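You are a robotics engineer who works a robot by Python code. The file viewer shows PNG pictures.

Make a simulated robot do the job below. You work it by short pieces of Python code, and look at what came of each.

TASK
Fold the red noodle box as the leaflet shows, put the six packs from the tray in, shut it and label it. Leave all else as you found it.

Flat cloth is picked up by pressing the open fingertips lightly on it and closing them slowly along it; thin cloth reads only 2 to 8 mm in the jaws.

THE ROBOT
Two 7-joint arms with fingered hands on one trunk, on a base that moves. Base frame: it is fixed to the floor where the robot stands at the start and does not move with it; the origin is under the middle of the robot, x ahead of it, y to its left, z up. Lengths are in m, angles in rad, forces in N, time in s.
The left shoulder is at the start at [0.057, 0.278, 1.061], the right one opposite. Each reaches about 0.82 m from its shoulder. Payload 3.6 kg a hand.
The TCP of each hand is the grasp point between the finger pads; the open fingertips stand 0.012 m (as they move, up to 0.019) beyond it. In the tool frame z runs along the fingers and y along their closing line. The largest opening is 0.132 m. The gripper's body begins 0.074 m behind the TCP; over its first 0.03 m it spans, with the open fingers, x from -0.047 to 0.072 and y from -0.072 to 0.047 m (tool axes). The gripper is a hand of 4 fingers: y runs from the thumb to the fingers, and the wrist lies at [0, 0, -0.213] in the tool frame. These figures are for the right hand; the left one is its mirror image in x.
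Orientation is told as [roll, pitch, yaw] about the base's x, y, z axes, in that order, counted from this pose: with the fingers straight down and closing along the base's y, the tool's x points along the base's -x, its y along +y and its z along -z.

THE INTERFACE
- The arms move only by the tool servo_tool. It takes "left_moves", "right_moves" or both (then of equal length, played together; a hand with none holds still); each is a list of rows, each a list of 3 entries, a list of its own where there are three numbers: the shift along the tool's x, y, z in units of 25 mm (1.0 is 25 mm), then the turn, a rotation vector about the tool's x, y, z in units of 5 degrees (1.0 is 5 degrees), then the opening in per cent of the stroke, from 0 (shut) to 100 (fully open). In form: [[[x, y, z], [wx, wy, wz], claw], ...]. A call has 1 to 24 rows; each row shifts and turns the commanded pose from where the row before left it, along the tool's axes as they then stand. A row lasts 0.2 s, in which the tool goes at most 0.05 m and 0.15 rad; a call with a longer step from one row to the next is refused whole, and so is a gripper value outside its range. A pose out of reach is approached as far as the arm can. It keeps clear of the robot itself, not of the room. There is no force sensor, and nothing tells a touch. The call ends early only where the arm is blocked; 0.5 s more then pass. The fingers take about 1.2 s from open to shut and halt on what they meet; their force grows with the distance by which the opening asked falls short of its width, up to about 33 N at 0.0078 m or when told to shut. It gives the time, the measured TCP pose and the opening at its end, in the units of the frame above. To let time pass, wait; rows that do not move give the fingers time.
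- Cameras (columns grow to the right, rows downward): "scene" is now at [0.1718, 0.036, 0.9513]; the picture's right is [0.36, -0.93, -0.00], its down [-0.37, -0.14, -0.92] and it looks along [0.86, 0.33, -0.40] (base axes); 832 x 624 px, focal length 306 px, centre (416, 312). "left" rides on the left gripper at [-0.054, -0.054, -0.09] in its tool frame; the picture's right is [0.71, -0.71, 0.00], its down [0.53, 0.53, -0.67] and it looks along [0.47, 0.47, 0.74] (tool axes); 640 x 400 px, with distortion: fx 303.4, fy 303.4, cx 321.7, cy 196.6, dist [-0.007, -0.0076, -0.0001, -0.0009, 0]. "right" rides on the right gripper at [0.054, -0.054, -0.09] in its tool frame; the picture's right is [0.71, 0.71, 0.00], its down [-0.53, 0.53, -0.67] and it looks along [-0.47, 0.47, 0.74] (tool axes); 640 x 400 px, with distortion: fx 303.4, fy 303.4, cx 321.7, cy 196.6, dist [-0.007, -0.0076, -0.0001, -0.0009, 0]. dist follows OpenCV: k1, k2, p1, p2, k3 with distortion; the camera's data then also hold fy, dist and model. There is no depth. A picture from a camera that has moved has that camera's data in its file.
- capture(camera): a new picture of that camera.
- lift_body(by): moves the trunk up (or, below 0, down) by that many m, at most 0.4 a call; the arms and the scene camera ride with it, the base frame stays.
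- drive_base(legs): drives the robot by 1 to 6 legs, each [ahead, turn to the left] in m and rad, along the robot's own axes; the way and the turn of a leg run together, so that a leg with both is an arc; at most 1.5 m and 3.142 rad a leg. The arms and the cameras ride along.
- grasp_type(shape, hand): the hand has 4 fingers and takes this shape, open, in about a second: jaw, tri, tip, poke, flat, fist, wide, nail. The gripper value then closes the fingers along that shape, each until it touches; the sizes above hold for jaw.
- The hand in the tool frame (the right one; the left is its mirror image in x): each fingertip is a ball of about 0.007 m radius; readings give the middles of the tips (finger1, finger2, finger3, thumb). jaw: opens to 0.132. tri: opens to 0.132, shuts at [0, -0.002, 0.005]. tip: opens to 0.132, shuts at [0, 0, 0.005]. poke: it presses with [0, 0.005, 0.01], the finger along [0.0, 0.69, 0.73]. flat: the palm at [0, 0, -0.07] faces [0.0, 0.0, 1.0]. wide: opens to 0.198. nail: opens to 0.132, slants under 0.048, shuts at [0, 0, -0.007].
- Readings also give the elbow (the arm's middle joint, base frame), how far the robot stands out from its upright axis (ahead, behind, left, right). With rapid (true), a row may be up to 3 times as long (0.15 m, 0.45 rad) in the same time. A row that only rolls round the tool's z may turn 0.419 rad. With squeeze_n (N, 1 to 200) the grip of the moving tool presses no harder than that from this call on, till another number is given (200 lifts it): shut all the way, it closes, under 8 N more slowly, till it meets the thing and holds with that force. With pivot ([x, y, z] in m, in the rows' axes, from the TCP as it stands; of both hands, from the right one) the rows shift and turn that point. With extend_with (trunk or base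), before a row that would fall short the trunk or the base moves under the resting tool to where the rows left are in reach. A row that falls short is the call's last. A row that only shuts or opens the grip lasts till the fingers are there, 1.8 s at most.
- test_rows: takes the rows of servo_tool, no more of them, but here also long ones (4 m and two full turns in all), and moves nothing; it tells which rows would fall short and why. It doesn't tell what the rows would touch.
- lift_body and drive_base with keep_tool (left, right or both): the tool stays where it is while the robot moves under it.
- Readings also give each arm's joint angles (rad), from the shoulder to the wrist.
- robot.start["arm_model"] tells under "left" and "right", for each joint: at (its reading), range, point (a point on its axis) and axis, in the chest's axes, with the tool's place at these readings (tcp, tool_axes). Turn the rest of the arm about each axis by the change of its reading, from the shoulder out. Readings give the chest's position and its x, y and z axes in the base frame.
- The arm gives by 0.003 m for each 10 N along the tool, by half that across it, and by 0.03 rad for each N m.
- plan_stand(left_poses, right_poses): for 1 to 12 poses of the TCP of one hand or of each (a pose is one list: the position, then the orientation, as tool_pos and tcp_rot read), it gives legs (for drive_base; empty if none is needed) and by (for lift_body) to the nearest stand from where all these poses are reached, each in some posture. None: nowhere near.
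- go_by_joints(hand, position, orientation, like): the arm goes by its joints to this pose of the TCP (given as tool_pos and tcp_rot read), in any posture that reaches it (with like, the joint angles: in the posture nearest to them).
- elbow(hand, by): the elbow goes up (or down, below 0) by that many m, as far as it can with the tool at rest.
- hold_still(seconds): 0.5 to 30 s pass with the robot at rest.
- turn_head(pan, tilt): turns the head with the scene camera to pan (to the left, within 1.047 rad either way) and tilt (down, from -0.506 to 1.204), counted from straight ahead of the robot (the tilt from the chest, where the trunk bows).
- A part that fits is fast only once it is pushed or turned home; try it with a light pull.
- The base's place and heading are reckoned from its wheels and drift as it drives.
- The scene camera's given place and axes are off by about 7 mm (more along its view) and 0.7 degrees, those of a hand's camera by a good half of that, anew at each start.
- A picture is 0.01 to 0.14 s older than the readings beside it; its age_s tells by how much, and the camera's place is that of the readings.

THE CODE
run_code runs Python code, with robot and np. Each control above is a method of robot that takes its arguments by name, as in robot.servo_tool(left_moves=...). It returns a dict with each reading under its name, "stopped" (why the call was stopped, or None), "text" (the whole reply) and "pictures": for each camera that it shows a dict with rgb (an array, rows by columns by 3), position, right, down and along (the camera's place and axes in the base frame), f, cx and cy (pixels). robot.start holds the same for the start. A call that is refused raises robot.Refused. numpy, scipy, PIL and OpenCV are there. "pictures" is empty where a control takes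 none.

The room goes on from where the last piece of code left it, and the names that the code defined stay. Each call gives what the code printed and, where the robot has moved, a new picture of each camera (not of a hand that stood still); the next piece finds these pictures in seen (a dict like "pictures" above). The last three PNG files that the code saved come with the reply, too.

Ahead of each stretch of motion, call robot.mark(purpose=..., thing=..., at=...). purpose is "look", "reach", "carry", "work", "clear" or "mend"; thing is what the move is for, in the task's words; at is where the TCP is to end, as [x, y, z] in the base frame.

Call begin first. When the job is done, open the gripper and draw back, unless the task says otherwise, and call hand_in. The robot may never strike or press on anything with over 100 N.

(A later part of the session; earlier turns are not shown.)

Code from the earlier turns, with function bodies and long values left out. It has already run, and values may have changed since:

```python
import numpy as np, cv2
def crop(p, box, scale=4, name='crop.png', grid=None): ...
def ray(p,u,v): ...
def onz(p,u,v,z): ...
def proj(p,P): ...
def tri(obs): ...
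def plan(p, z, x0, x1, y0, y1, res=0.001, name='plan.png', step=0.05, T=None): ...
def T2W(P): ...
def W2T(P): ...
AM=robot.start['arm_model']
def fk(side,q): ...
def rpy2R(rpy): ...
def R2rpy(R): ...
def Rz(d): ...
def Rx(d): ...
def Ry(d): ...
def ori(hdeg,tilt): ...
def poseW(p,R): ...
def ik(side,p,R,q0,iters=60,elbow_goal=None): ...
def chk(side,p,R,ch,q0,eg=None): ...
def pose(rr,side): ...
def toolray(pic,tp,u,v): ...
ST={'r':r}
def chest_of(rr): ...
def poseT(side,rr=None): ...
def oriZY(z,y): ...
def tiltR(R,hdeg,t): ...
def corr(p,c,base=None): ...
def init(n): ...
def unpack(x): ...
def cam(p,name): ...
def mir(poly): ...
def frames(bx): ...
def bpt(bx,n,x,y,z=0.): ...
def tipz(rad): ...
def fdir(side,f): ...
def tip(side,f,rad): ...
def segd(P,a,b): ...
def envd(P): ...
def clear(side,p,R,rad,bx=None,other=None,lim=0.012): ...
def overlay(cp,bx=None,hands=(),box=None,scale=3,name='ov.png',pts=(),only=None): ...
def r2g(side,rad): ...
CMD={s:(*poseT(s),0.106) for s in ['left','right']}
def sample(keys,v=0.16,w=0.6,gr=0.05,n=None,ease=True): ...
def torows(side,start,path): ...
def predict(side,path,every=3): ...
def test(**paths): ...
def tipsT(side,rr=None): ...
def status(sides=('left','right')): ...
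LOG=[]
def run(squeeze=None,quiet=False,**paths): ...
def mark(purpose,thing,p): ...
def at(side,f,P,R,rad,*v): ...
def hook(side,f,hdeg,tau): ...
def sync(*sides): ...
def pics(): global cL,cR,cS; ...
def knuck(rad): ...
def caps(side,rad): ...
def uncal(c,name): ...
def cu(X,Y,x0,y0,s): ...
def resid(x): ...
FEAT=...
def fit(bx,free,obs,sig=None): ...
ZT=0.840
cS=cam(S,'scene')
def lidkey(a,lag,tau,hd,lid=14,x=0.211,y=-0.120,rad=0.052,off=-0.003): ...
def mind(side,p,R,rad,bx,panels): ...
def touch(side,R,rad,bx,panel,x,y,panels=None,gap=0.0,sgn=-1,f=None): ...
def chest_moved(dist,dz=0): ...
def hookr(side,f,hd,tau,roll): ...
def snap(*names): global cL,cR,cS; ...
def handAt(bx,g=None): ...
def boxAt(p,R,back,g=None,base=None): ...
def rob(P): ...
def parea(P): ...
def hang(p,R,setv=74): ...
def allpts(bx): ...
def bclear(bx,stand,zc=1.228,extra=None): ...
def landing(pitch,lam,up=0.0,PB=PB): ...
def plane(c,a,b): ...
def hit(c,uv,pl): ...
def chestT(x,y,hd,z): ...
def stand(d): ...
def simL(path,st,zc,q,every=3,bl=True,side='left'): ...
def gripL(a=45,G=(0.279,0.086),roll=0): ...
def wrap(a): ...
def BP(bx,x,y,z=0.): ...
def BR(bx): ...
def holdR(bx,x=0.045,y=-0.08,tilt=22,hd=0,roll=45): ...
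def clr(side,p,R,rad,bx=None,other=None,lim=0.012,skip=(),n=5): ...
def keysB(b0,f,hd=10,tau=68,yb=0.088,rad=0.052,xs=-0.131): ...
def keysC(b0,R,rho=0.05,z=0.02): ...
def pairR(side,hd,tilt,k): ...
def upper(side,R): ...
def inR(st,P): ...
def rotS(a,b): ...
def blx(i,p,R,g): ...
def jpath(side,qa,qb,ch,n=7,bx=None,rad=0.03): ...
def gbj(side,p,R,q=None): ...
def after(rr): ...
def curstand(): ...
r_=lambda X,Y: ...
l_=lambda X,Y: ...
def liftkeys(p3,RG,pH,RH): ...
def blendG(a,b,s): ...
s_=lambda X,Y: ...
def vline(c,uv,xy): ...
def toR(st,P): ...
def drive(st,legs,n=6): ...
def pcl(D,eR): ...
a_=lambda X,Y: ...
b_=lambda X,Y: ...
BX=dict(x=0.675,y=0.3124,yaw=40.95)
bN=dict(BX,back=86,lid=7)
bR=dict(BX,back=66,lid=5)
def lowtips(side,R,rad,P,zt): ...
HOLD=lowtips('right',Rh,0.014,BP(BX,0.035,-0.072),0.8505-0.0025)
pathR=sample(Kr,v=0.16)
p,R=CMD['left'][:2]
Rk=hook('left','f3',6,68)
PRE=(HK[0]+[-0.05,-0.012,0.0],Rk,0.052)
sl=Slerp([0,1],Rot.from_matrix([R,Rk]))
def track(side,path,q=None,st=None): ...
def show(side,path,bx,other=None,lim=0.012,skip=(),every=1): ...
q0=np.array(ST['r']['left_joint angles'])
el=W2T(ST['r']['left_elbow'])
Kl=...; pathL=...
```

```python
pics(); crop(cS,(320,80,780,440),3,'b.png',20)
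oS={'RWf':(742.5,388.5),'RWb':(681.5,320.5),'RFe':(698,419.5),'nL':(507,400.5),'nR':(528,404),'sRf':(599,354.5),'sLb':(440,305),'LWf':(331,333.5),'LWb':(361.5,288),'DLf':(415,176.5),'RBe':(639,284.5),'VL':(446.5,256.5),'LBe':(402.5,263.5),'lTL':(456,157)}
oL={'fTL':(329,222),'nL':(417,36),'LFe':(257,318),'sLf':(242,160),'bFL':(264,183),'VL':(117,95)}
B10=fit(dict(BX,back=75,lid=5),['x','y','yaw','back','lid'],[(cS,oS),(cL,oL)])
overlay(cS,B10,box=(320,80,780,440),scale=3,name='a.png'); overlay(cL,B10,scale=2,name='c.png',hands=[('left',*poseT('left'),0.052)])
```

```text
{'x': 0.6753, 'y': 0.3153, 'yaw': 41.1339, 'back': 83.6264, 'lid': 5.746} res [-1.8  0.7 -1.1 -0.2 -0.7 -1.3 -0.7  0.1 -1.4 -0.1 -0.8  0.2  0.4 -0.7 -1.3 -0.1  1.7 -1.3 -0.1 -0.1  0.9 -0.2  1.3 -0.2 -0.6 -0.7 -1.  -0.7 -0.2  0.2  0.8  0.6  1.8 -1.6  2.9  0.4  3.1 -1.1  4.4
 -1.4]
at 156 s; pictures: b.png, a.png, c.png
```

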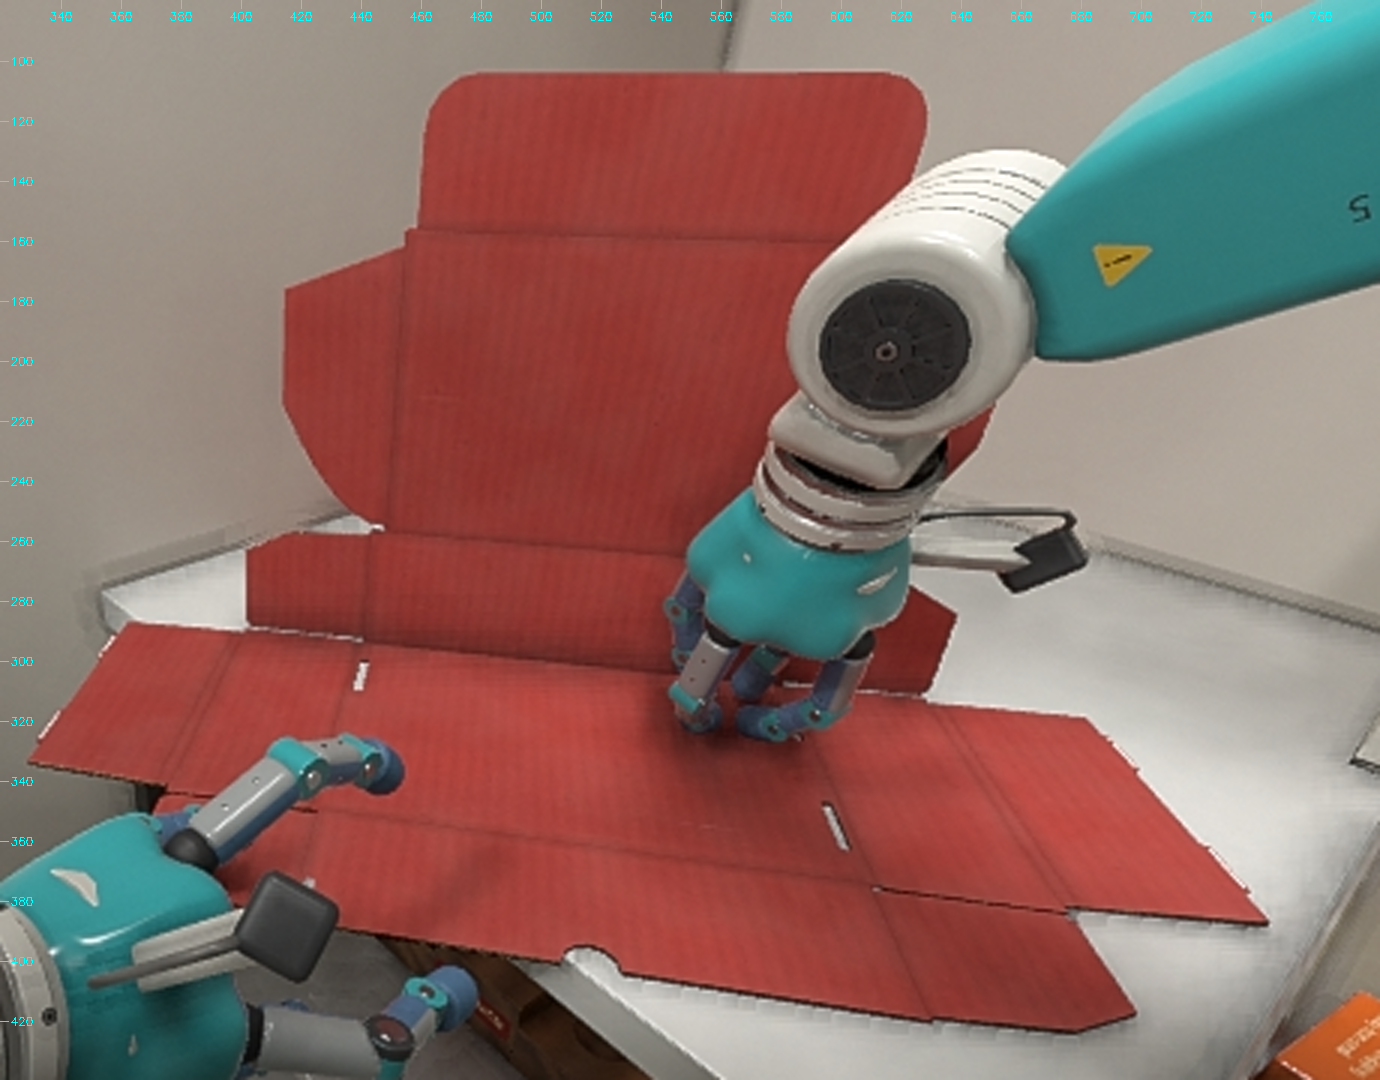

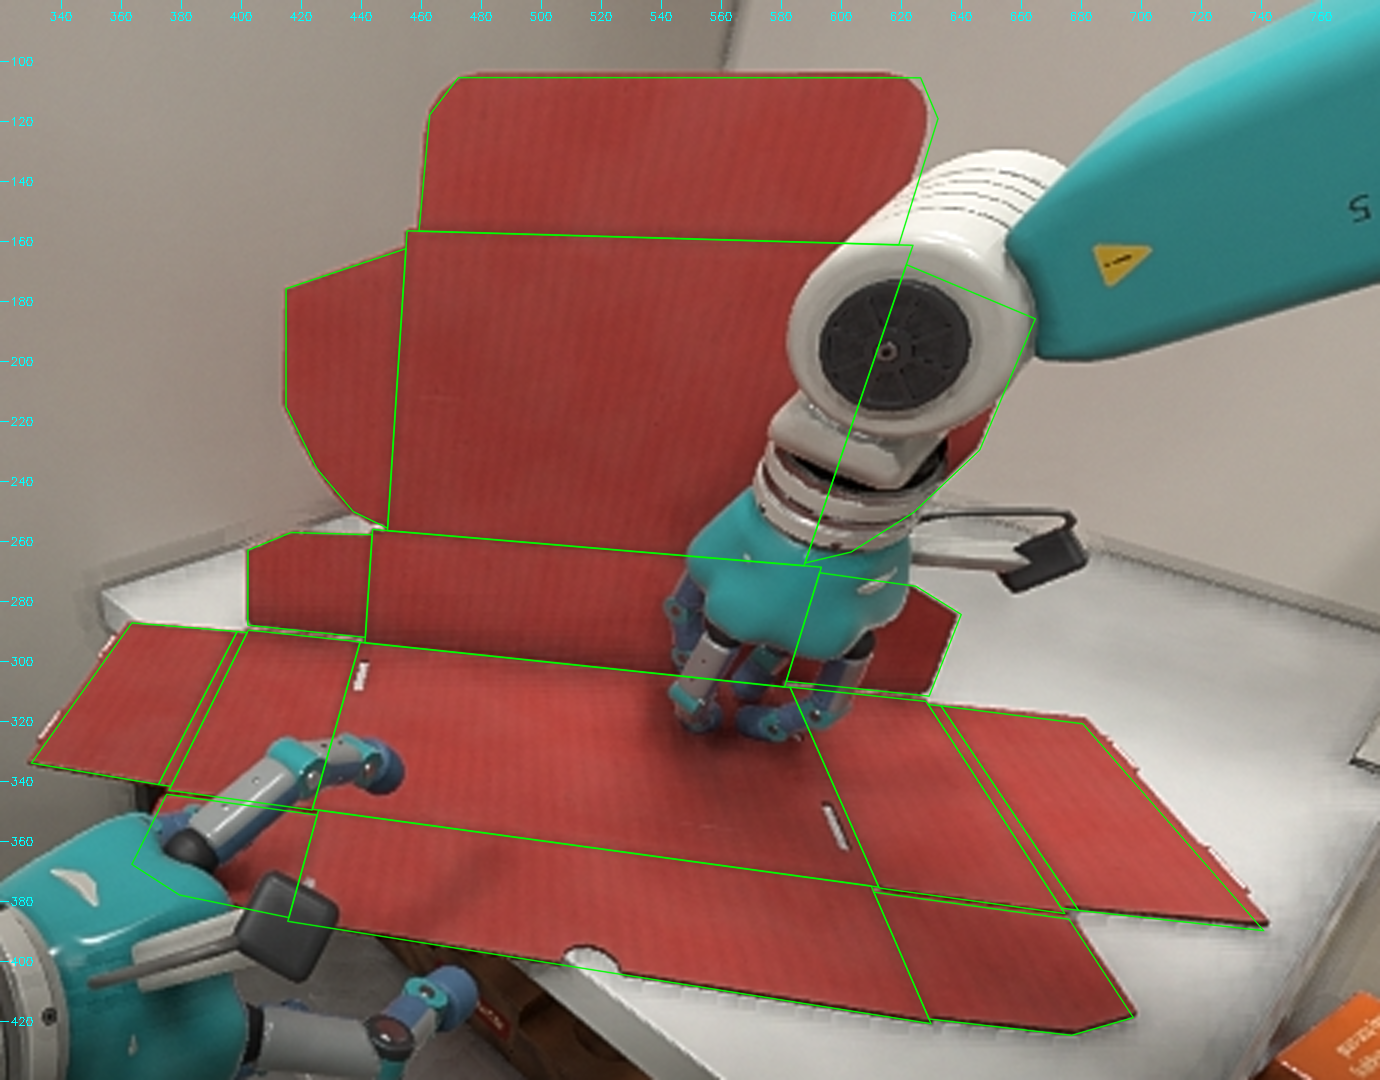

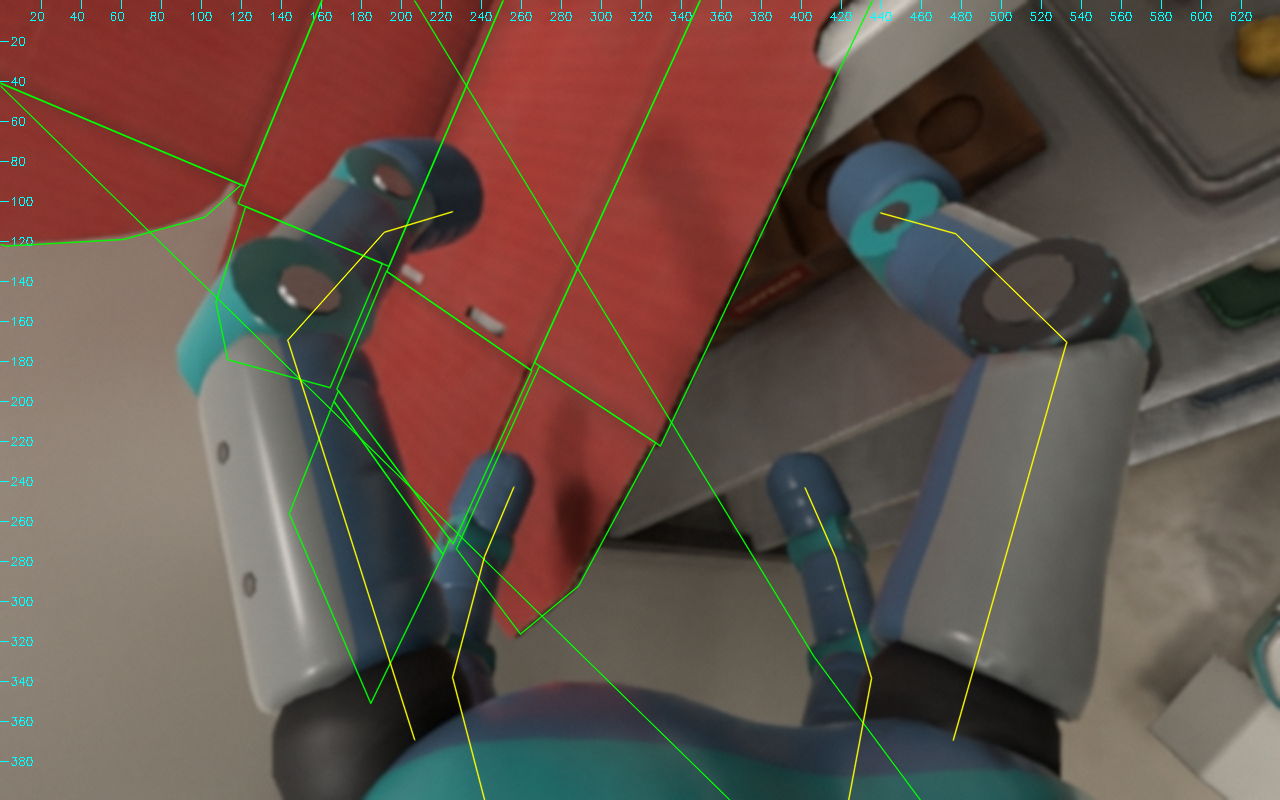

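```python
BX=dict(x=0.6753,y=0.3153,yaw=41.1,back=84,lid=6); OT=('right',*CMD['right'][:3])
def fw(a,gap=0.0): return at('left','f3',bpt(dict(BX,front=a),'front',-0.130,0.083,-0.0095-gap),Rk,0.052)
angs=[0,15,35,55,75,95,115,136]
K=[CMD['left'][:3],fw(0,0.009)]+[(*fw(a),0.07) for a in angs]
for a,k in zip(angs,K[2:]): print(a,k[0],clr('left',*k[:3],dict(BX,front=a),OT))
path=sample(K,v=0.1); track('left',path); print(test(left=path))
mark('work','red noodle box: front wall up',K[-1][0])
run(left=path); print(np.array(ST['r']['left_fingertips'])); status(['right'])
```

```text
0 [0.538 0.294 0.882] f3t/front:-1 f3m/efL:11
15 [0.537 0.294 0.896] f3t/front:-0
35 [0.541 0.297 0.914] f3t/front:-0
55 [0.549 0.304 0.929] f3t/front:-0
75 [0.561 0.314 0.94 ] f3t/front:-0
95 [0.574 0.326 0.945] f3t/front:-0
115 [0.588 0.338 0.944] f3t/front:-0
136 [0.602 0.35  0.935] f3t/front:-0
left rows 14 elbow y 0.396..0.452 z min 0.96 margin 0.40 (joint 4 row 7) err 0.0001 q end [ 0.48  0.61 -0.91  1.93 -0.12 -0.77  2.53] max dq 0.06
every row is in reach
left fingertips at the last pose, as now bent (base frame): [[0.689, 0.205, 0.98], [0.677, 0.259, 0.933], [0.651, 0.21, 0.884], [0.664, 0.156, 0.933]]
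left p [0.599 0.351 0.933] dev mm [-2.7  1.3 -1.8] rot dev deg [ 0.01  0.8  -0.03] open 0.0905 elbow [0.143 0.453 1.003] q [ 0.47  0.61 -0.89  1.94 -0.09 -0.79  2.49]
[[-0.052 -0.001  0.005]
 [ 0.     0.052  0.006]
 [ 0.051  0.     0.005]
 [ 0.    -0.052  0.005]]
right p [0.755 0.282 0.868] dev mm [ 7.5  2.6 11.5] rot dev deg [ 0.71 -0.59 -0.01] open 0.0133 elbow [ 0.651 -0.018  1.208] q [ 1.51  0.24 -1.89  0.93 -1.59  0.8   1.78]
at 159 s; pictures: scene, right, left
```

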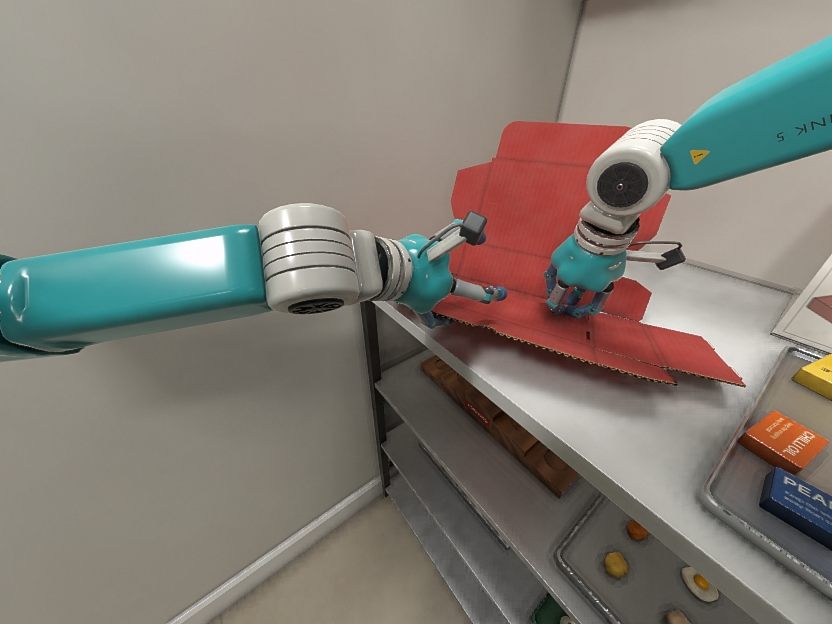

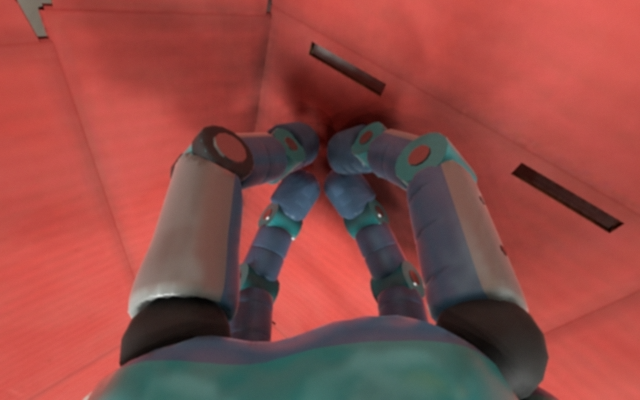

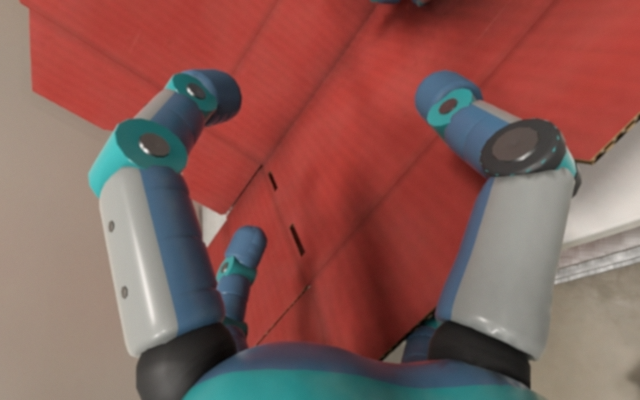

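```python
pics(); crop(cS,(380,100,780,400),3.5,'a.png',20); crop(cL,(0,0,640,400),2,'b.png',20); crop(cR,(0,0,640,400),2,'c.png',20)
print(tipsT('left'),tipsT('right'))
```

```text
[[0.624 0.353 0.979]
 [0.599 0.403 0.931]
 [0.584 0.35  0.885]
 [0.609 0.3   0.931]] [[0.756 0.273 0.861]
 [0.748 0.284 0.863]
 [0.757 0.296 0.866]
 [0.77  0.282 0.866]]
at 159 s; pictures: a.png, b.png, c.png
```

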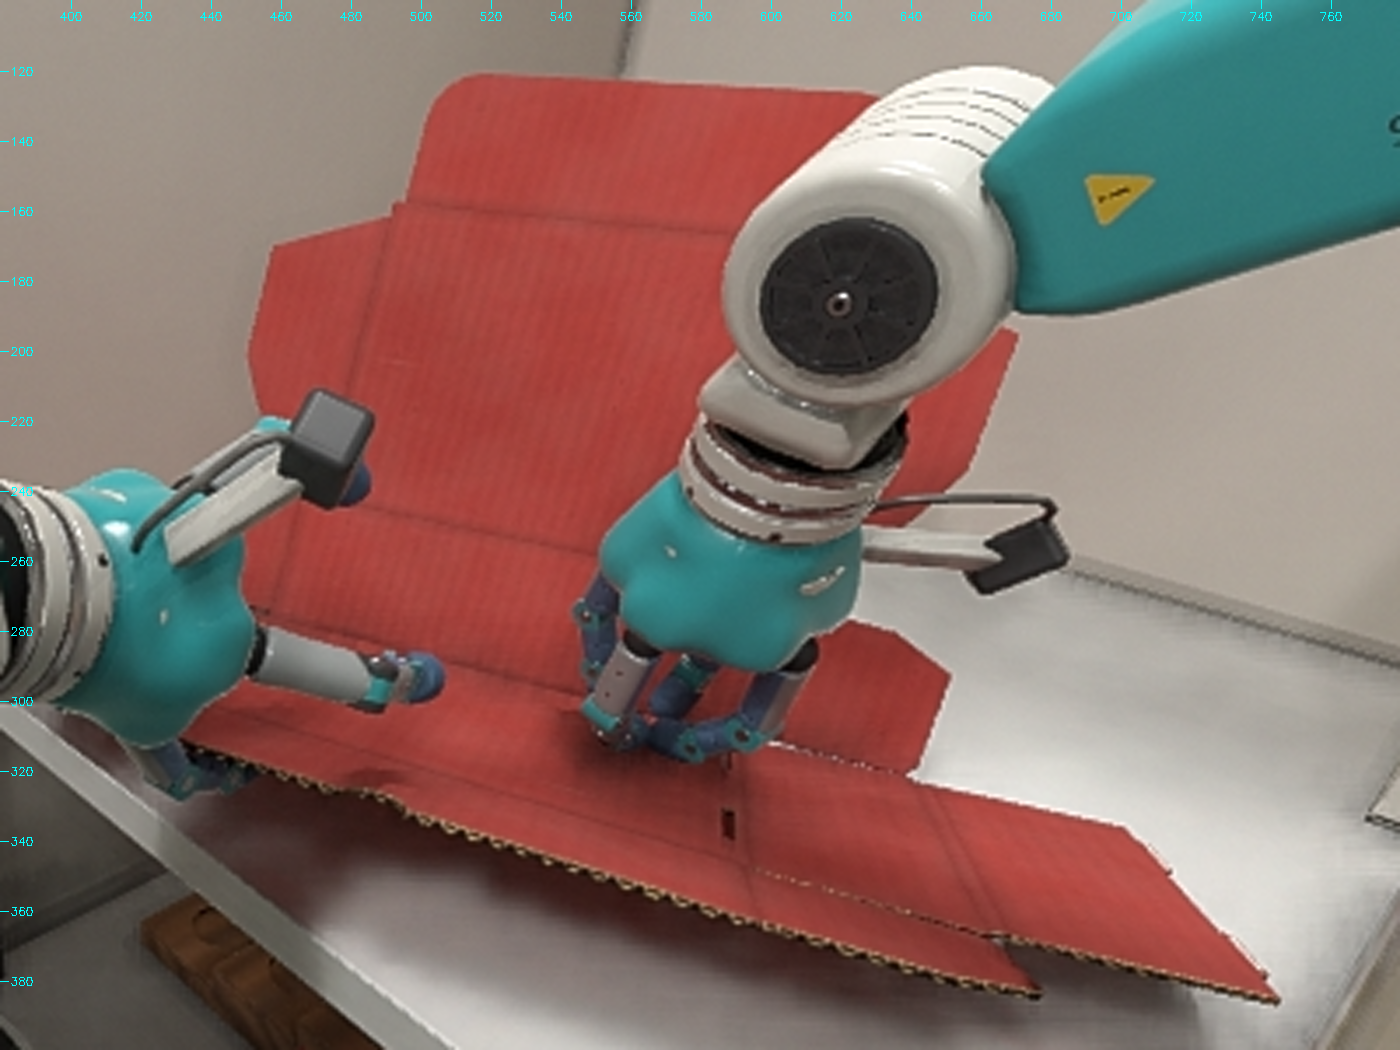

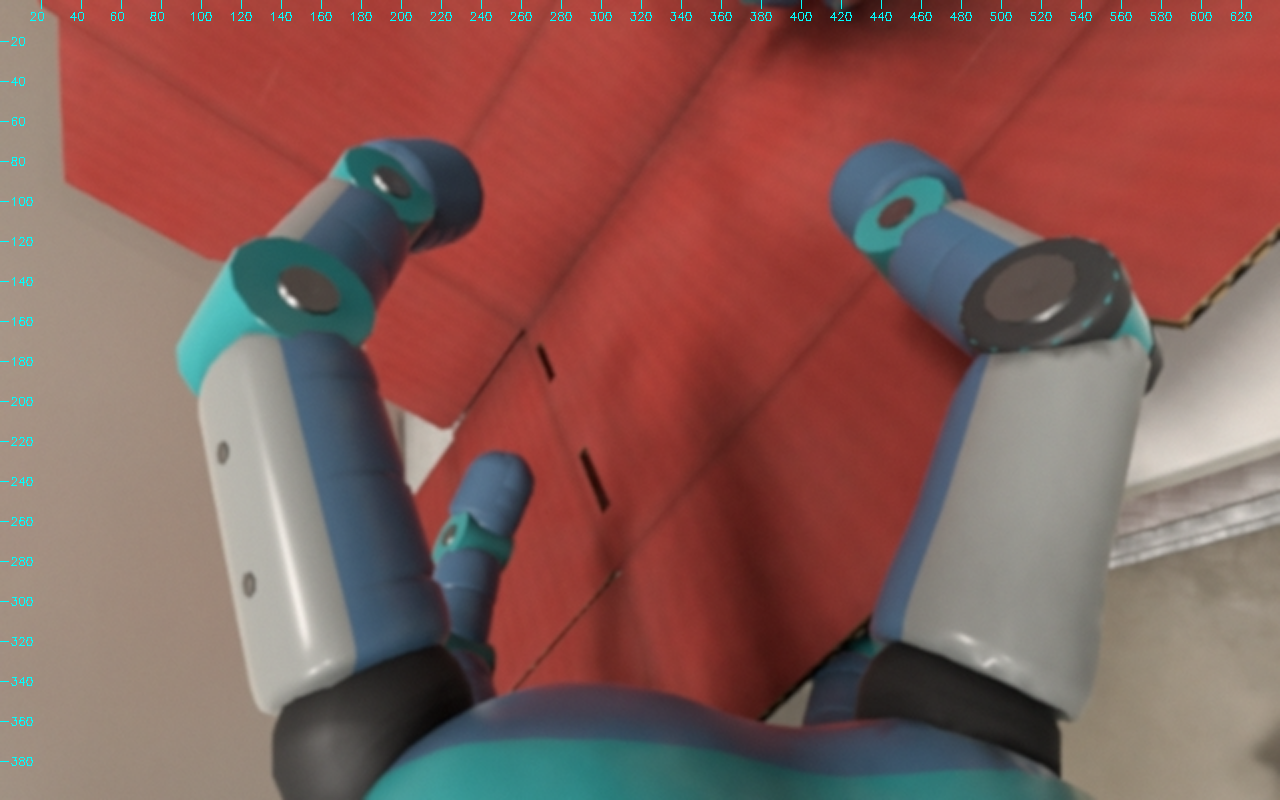

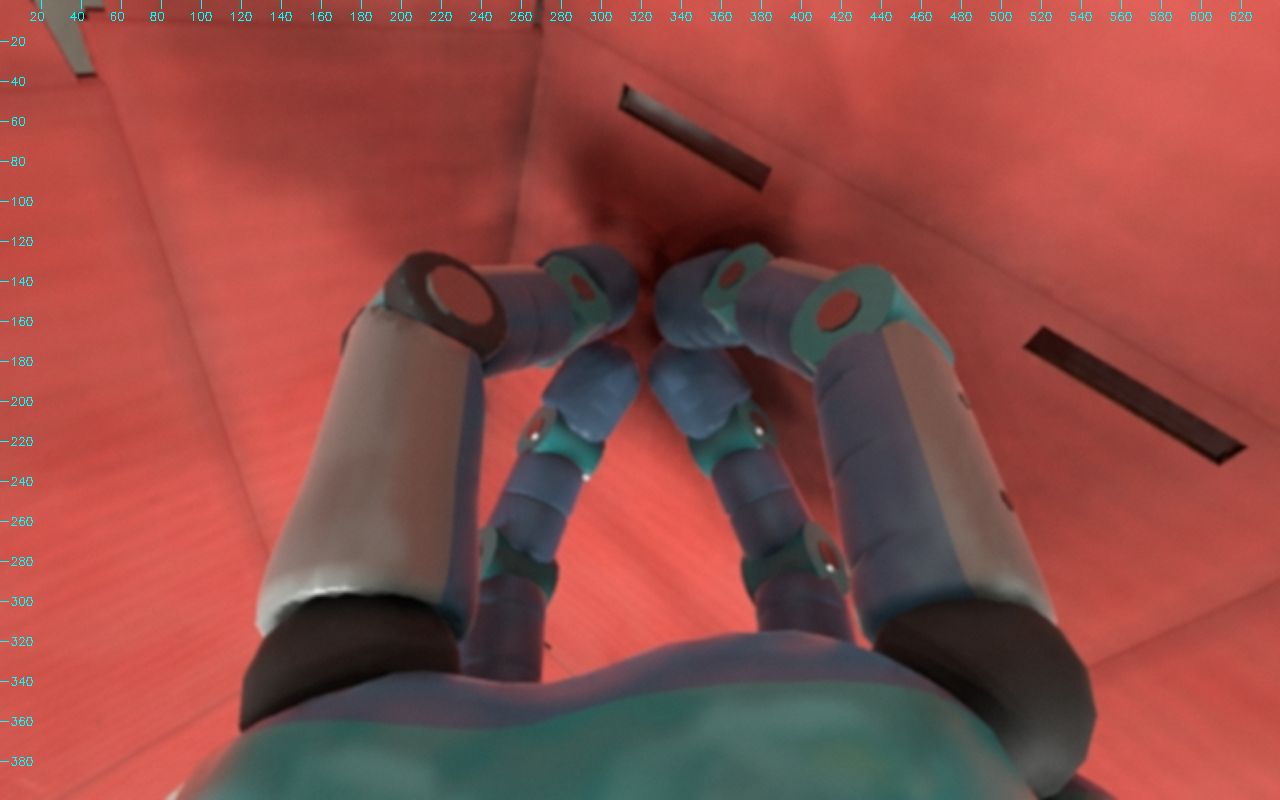

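```python
a_=lambda X,Y: cu(X,Y,380,100,3.5); h_=lambda X,Y: cu(X,Y,0,0,2)
oS={'RWf':a_(1279,1000),'RWb':a_(1124,827),'RFe':a_(1042,994),('efR',-0.08,-0.187):a_(1003,941),'sRf':a_(728,824),'RBe':a_(951,676),'Df':a_(1018,334),'DLf':a_(273,247),'lTL':a_(394,203),'nR':a_(405,813),'nL':a_(330,790)}
oL={'sLf':h_(595,480),'sLb':h_(546,362),'bFL':h_(617,573),'bBL':h_(524,331),'DLf':h_(66,181),'RFe2':h_(1190,322)}
oR={'sRb':h_(695,137),'sRf':h_(1134,395),'V':h_(92,75)}
B11=fit(dict(BX,pitch=14,roll=6,dz=0.03,front=8,oR=8),['x','y','yaw','dz','pitch','roll','back','lid','front','oR'],[(cS,oS),(cL,oL),(cR,oR)])
R0,t0=frames(B11)['base']; print('left tips in base',(tipsT('left')-t0)@R0,'right',(tipsT('right')-t0)@R0)
print([ (n,round(bpt(B11,*FEAT[n])[2]-ZT,4)) for n in ['bFR','bFL','bBR','bBL','RWf','RWb','LWb']])
print(clr('left',*poseT('left'),0.052,B11))
overlay(cS,B11,box=(380,100,780,400),scale=3.5,name='a.png')
```

```text
{'x': 0.6964, 'y': 0.3391, 'yaw': 25.7628, 'back': 74.9673, 'lid': 2.8527, 'pitch': 13.8524, 'roll': 2.2215, 'dz': 0.0235, 'front': -25.7233, 'oR': 2.0257} res [   2.2   -0.3   -1.     0.9  -11.1   21.2   -1.2    0.9    2.1   -0.9    0.7   -0.7    0.1    0.3    1.3   -2.     1.2   -2.2   -3.9   25.7   -0.2   26.    -0.3   -0.3    0.9    1.1    1.    -0.3
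    2.     2.3    0.1   -0.8   -1.  -128.8   -2.7    0.1   -0.6    0.9    0.2   -0.2]
left tips in base [[-0.085  0.048  0.095]
 [-0.074  0.102  0.046]
 [-0.098  0.059 -0.006]
 [-0.109  0.004  0.042]] right [[ 0.025 -0.085  0.006]
 [ 0.022 -0.072  0.007]
 [ 0.034 -0.064  0.013]
 [ 0.04  -0.083  0.015]]
[('bFR', np.float64(0.0389)), ('bFL', np.float64(0.0477)), ('bBR', np.float64(0.0016)), ('bBL', np.float64(0.0103)), ('RWf', np.float64(0.0366)), ('RWb', np.float64(0.0026)), ('LWb', np.float64(0.0172))]
f3t/front:-7
at 159 s; pictures: a.png
```

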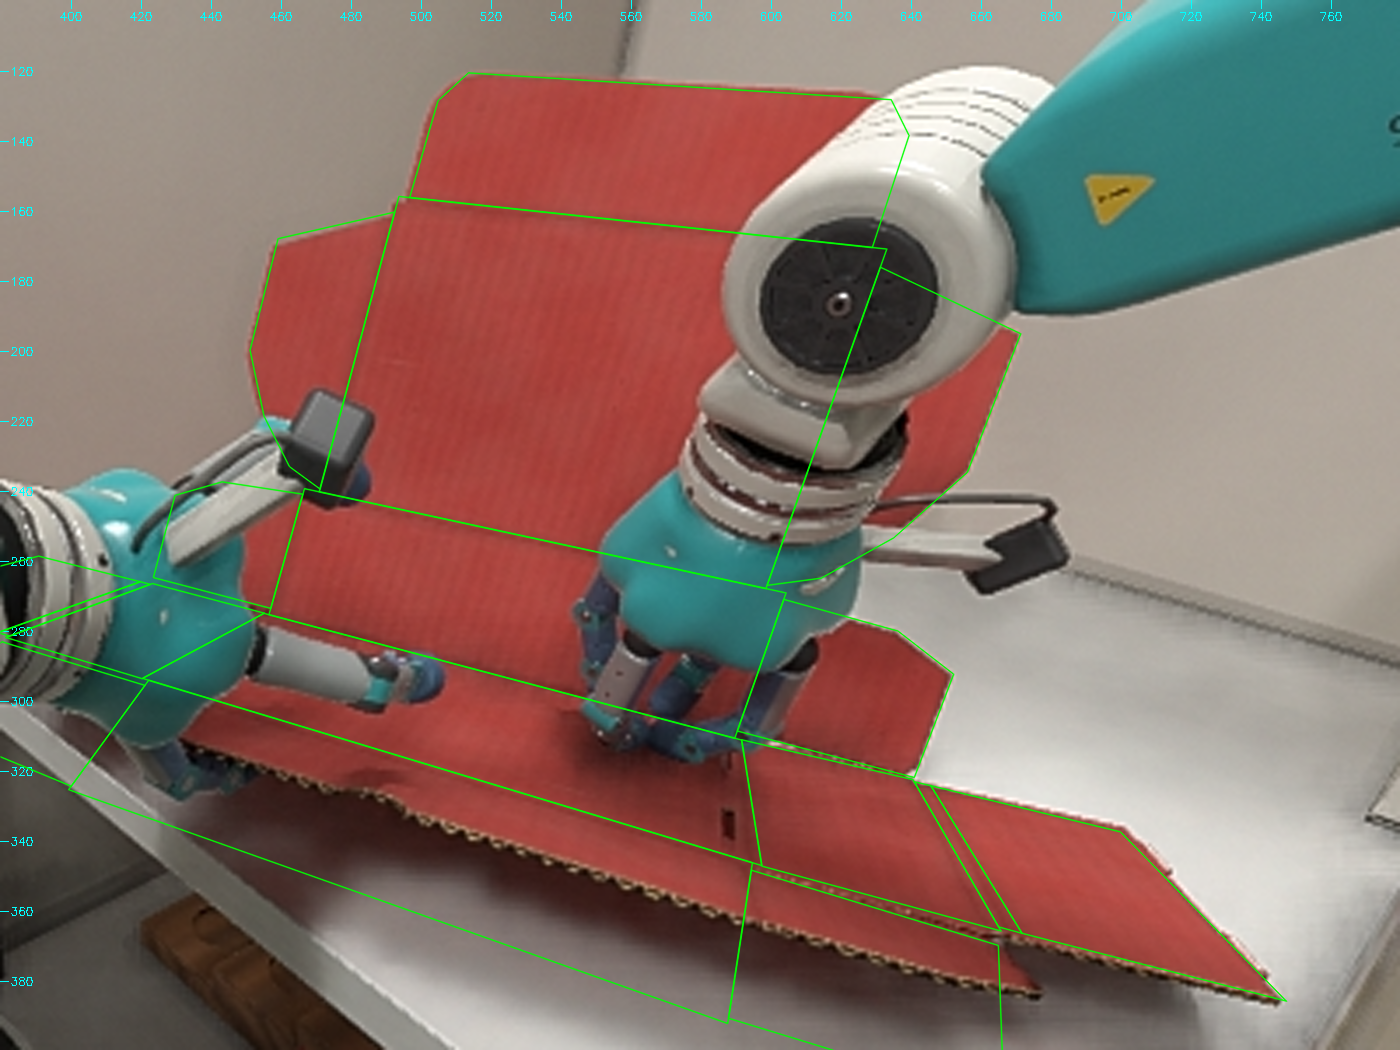

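```python
oL.pop('RFe2'); oL[('efR',-0.1397,-0.162)]=h_(1190,322); oL.pop(('efR',-0.1397,-0.162))
B11=fit(dict(B11,front=3),['x','y','yaw','dz','pitch','roll','back','lid','front','oR'],[(cS,oS),(cL,oL),(cR,oR)])
R0,t0=frames(B11)['base']; print('left tips in base',(tipsT('left')-t0)@R0,'right',(tipsT('right')-t0)@R0)
print([ (n,round(bpt(B11,*FEAT[n])[2]-ZT,4)) for n in ['bFR','bFL','bBR','bBL','RWf','RWb','LWb']])
print(clr('left',*poseT('left'),0.052,B11))
overlay(cS,B11,box=(380,100,780,400),scale=3.5,name='a.png'); overlay(cL,B11,scale=2,name='b.png',only=['base','front','efL','efR','oL','oR','back'])
print(np.array(ST['r']['right_fingertips']).round(4).tolist(), np.array(LOG[-3]['right_fingertips']).round(4).tolist())
print(np.array(ST['r']['right_joint angles'])-LOG[-3]['right_joint angles'],np.array(ST['r']['chest position'])-LOG[-3]['chest position'],ST['r']['chest axes'],LOG[-3]['chest axes'],ST['r']['robot x, y, heading'],LOG[-3]['robot x, y, heading'])
```

```text
{'x': 0.6964, 'y': 0.3399, 'yaw': 25.1201, 'back': 74.1274, 'lid': 4.4339, 'pitch': 13.2641, 'roll': 1.8848, 'dz': 0.0224, 'front': 7.565, 'oR': 2.4409} res [ 1.4  0.2  0.1  0.5  0.6  1.4 -2.2  0.4  0.9 -0.2  1.1 -0.7  1.  -0.4  1.3 -1.9  1.  -2.3  0.7 -0.3  3.5  0.2  0.2 -0.1  1.3  0.8  1.5 -0.2  2.3  1.6  0.4 -0.6 -1.3  1.3 -1.9  2.5  0.4 -0.3]
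left tips in base [[-0.085  0.046  0.097]
 [-0.075  0.1    0.048]
 [-0.099  0.057 -0.003]
 [-0.109  0.002  0.044]] right [[ 0.025 -0.086  0.007]
 [ 0.022 -0.072  0.007]
 [ 0.034 -0.065  0.013]
 [ 0.04  -0.083  0.015]]
[('bFR', np.float64(0.0377)), ('bFL', np.float64(0.0451)), ('bBR', np.float64(0.0019)), ('bBL', np.float64(0.0093)), ('RWf', np.float64(0.0372)), ('RWb', np.float64(0.0046)), ('LWb', np.float64(0.0154))]
f3t/front:-2
[[0.0107, -0.0003, 0.0039], [0.0001, 0.008, 0.0028], [-0.013, -0.0001, 0.0049], [0.0003, -0.0144, 0.0051]] [[0.0125, 0.0011, 0.0051], [0.0002, 0.0135, 0.0053], [-0.013, -0.0001, 0.0049], [0.0003, -0.0144, 0.0051]]
[ 0.01   0.01   0.01  -0.003  0.003  0.    -0.007] [-0.002 -0.     0.   ] [[0.937, 0.3492, -0.0087], [-0.3493, 0.937, -0.0005], [0.008, 0.0035, 1.0]] [[0.9369, 0.3494, -0.0096], [-0.3495, 0.937, 0.0], [0.009, 0.0034, 1.0]] [0.214, -0.0585, 0.354] [0.214, -0.0585, 0.355]
at 159 s; pictures: a.png, b.png
```

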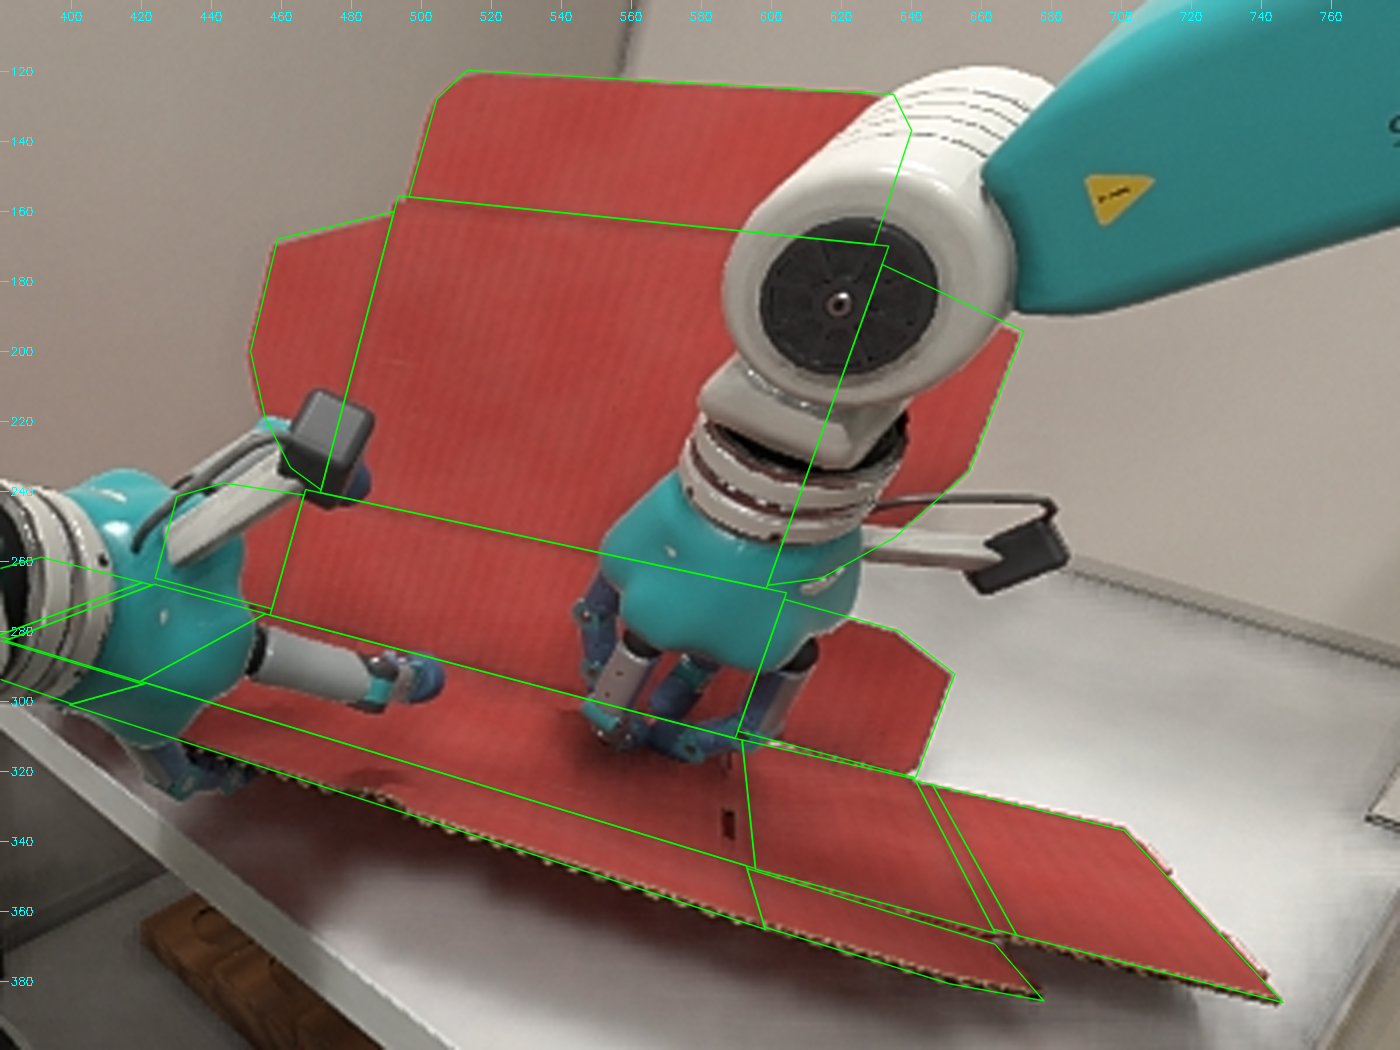

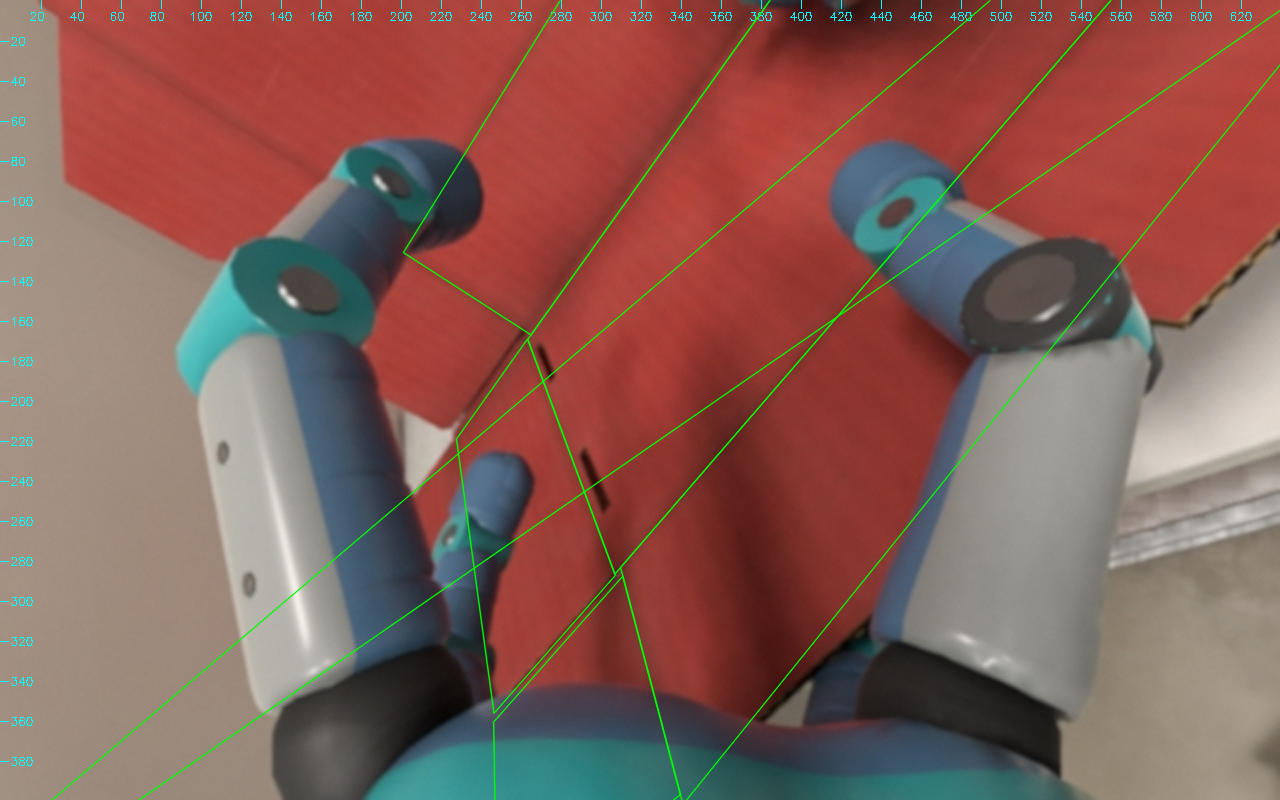

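```python
p,R,g=CMD['left']; d=np.array([-np.cos(np.radians(40)),-np.sin(np.radians(40)),0])
pe=p+0.038*d+[0,0,-0.004]
mark('mend','red noodle box: front wall, finger back to its edge',pe)
run(left=sample([(p,R,g),(pe,R,g)],v=0.04)); status(['right']); print(tipsT('left')[2])
```

```text
left p [0.574 0.328 0.929] dev mm [ 1.2  1.9 -1.7] rot dev deg [ 0.04 -0.18 -0.13] open 0.09 elbow [0.119 0.436 0.988] q [ 0.38  0.6  -0.9   2.03 -0.19 -0.82  2.5 ]
right p [0.752 0.281 0.869] dev mm [ 4.7  1.2 12.6] rot dev deg [ 0.43 -0.36 -0.01] open 0.014 elbow [ 0.649 -0.016  1.209] q [ 1.52  0.24 -1.89  0.94 -1.59  0.8   1.78]
[0.561 0.326 0.881]
at 161 s; pictures: scene, left
```

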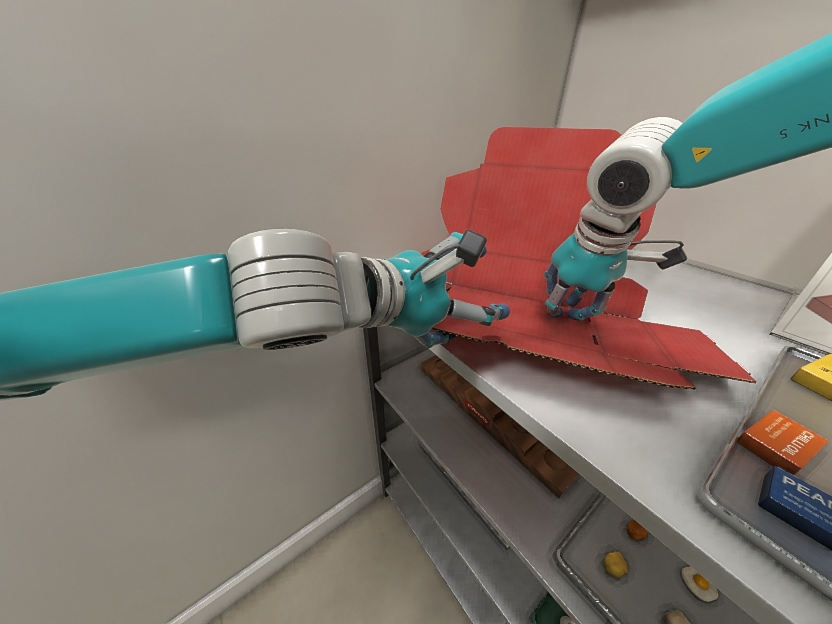

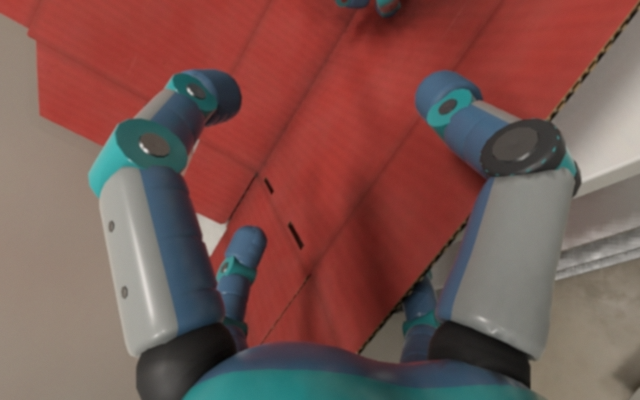

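```python
pics(); crop(cS,(380,100,780,400),3.5,'a.png',20); crop(cL,(0,0,640,400),2,'b.png',20)
oS={'RWf':(755,381),'RWb':(699.5,330.5),'RFe':(696,387),'sRf':(595.5,339),'RBe':(647.5,287),'DLf':(447,176),'lTL':(480,164)}
oL={'sLf':(296,235.5),'sLb':(269,186.5),'bFL':(311,276),'bBL':(256,174),'DLf':(41,114),'fTL':(362,350)}
oL.pop('fTL')
B12=fit(B11,['x','y','yaw','dz','pitch','roll','back','front'],[(cS,oS),(cL,oL)])
R0,t0=frames(B12)['base']; print('left tips in base',(tipsT('left')-t0)@R0,'right',(tipsT('right')-t0)@R0)
print([ (n,round(bpt(B12,*FEAT[n])[2]-ZT,4)) for n in ['bFR','bFL','bBR','bBL','RWf','RWb','LWb']])
overlay(cS,B12,box=(380,100,780,400),scale=3.5,name='a.png'); overlay(cL,B12,scale=2,name='b.png',only=['base','front','efL','oL','back'])
```

```text
{'x': 0.6858, 'y': 0.3291, 'yaw': 30.2882, 'back': 69.394, 'lid': 4.4339, 'pitch': 11.5403, 'roll': 0.3194, 'dz': 0.0187, 'front': 10.7827, 'oR': 2.4409} res [ 0.9  0.2 -0.9 -1.8 -0.  -0.  -0.9  0.1 -0.   0.9 -0.5 -0.4  0.5 -2.2 -0.3  0.2 -0.7 -0.3  0.3 -0.1  1.2  0.1  0.4 -0.1]
left tips in base [[-0.097  0.045  0.098]
 [-0.083  0.1    0.051]
 [-0.111  0.06  -0.002]
 [-0.126  0.006  0.044]] right [[ 0.027 -0.087  0.005]
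 [ 0.022 -0.066  0.006]
 [ 0.039 -0.064  0.016]
 [ 0.043 -0.083  0.017]]
[('bFR', np.float64(0.0348)), ('bFL', np.float64(0.036)), ('bBR', np.float64(0.0036)), ('bBL', np.float64(0.0048)), ('RWf', np.float64(0.0383)), ('RWb', np.float64(0.0099)), ('LWb', np.float64(0.0069))]
at 161 s; pictures: a.png, b.png
```

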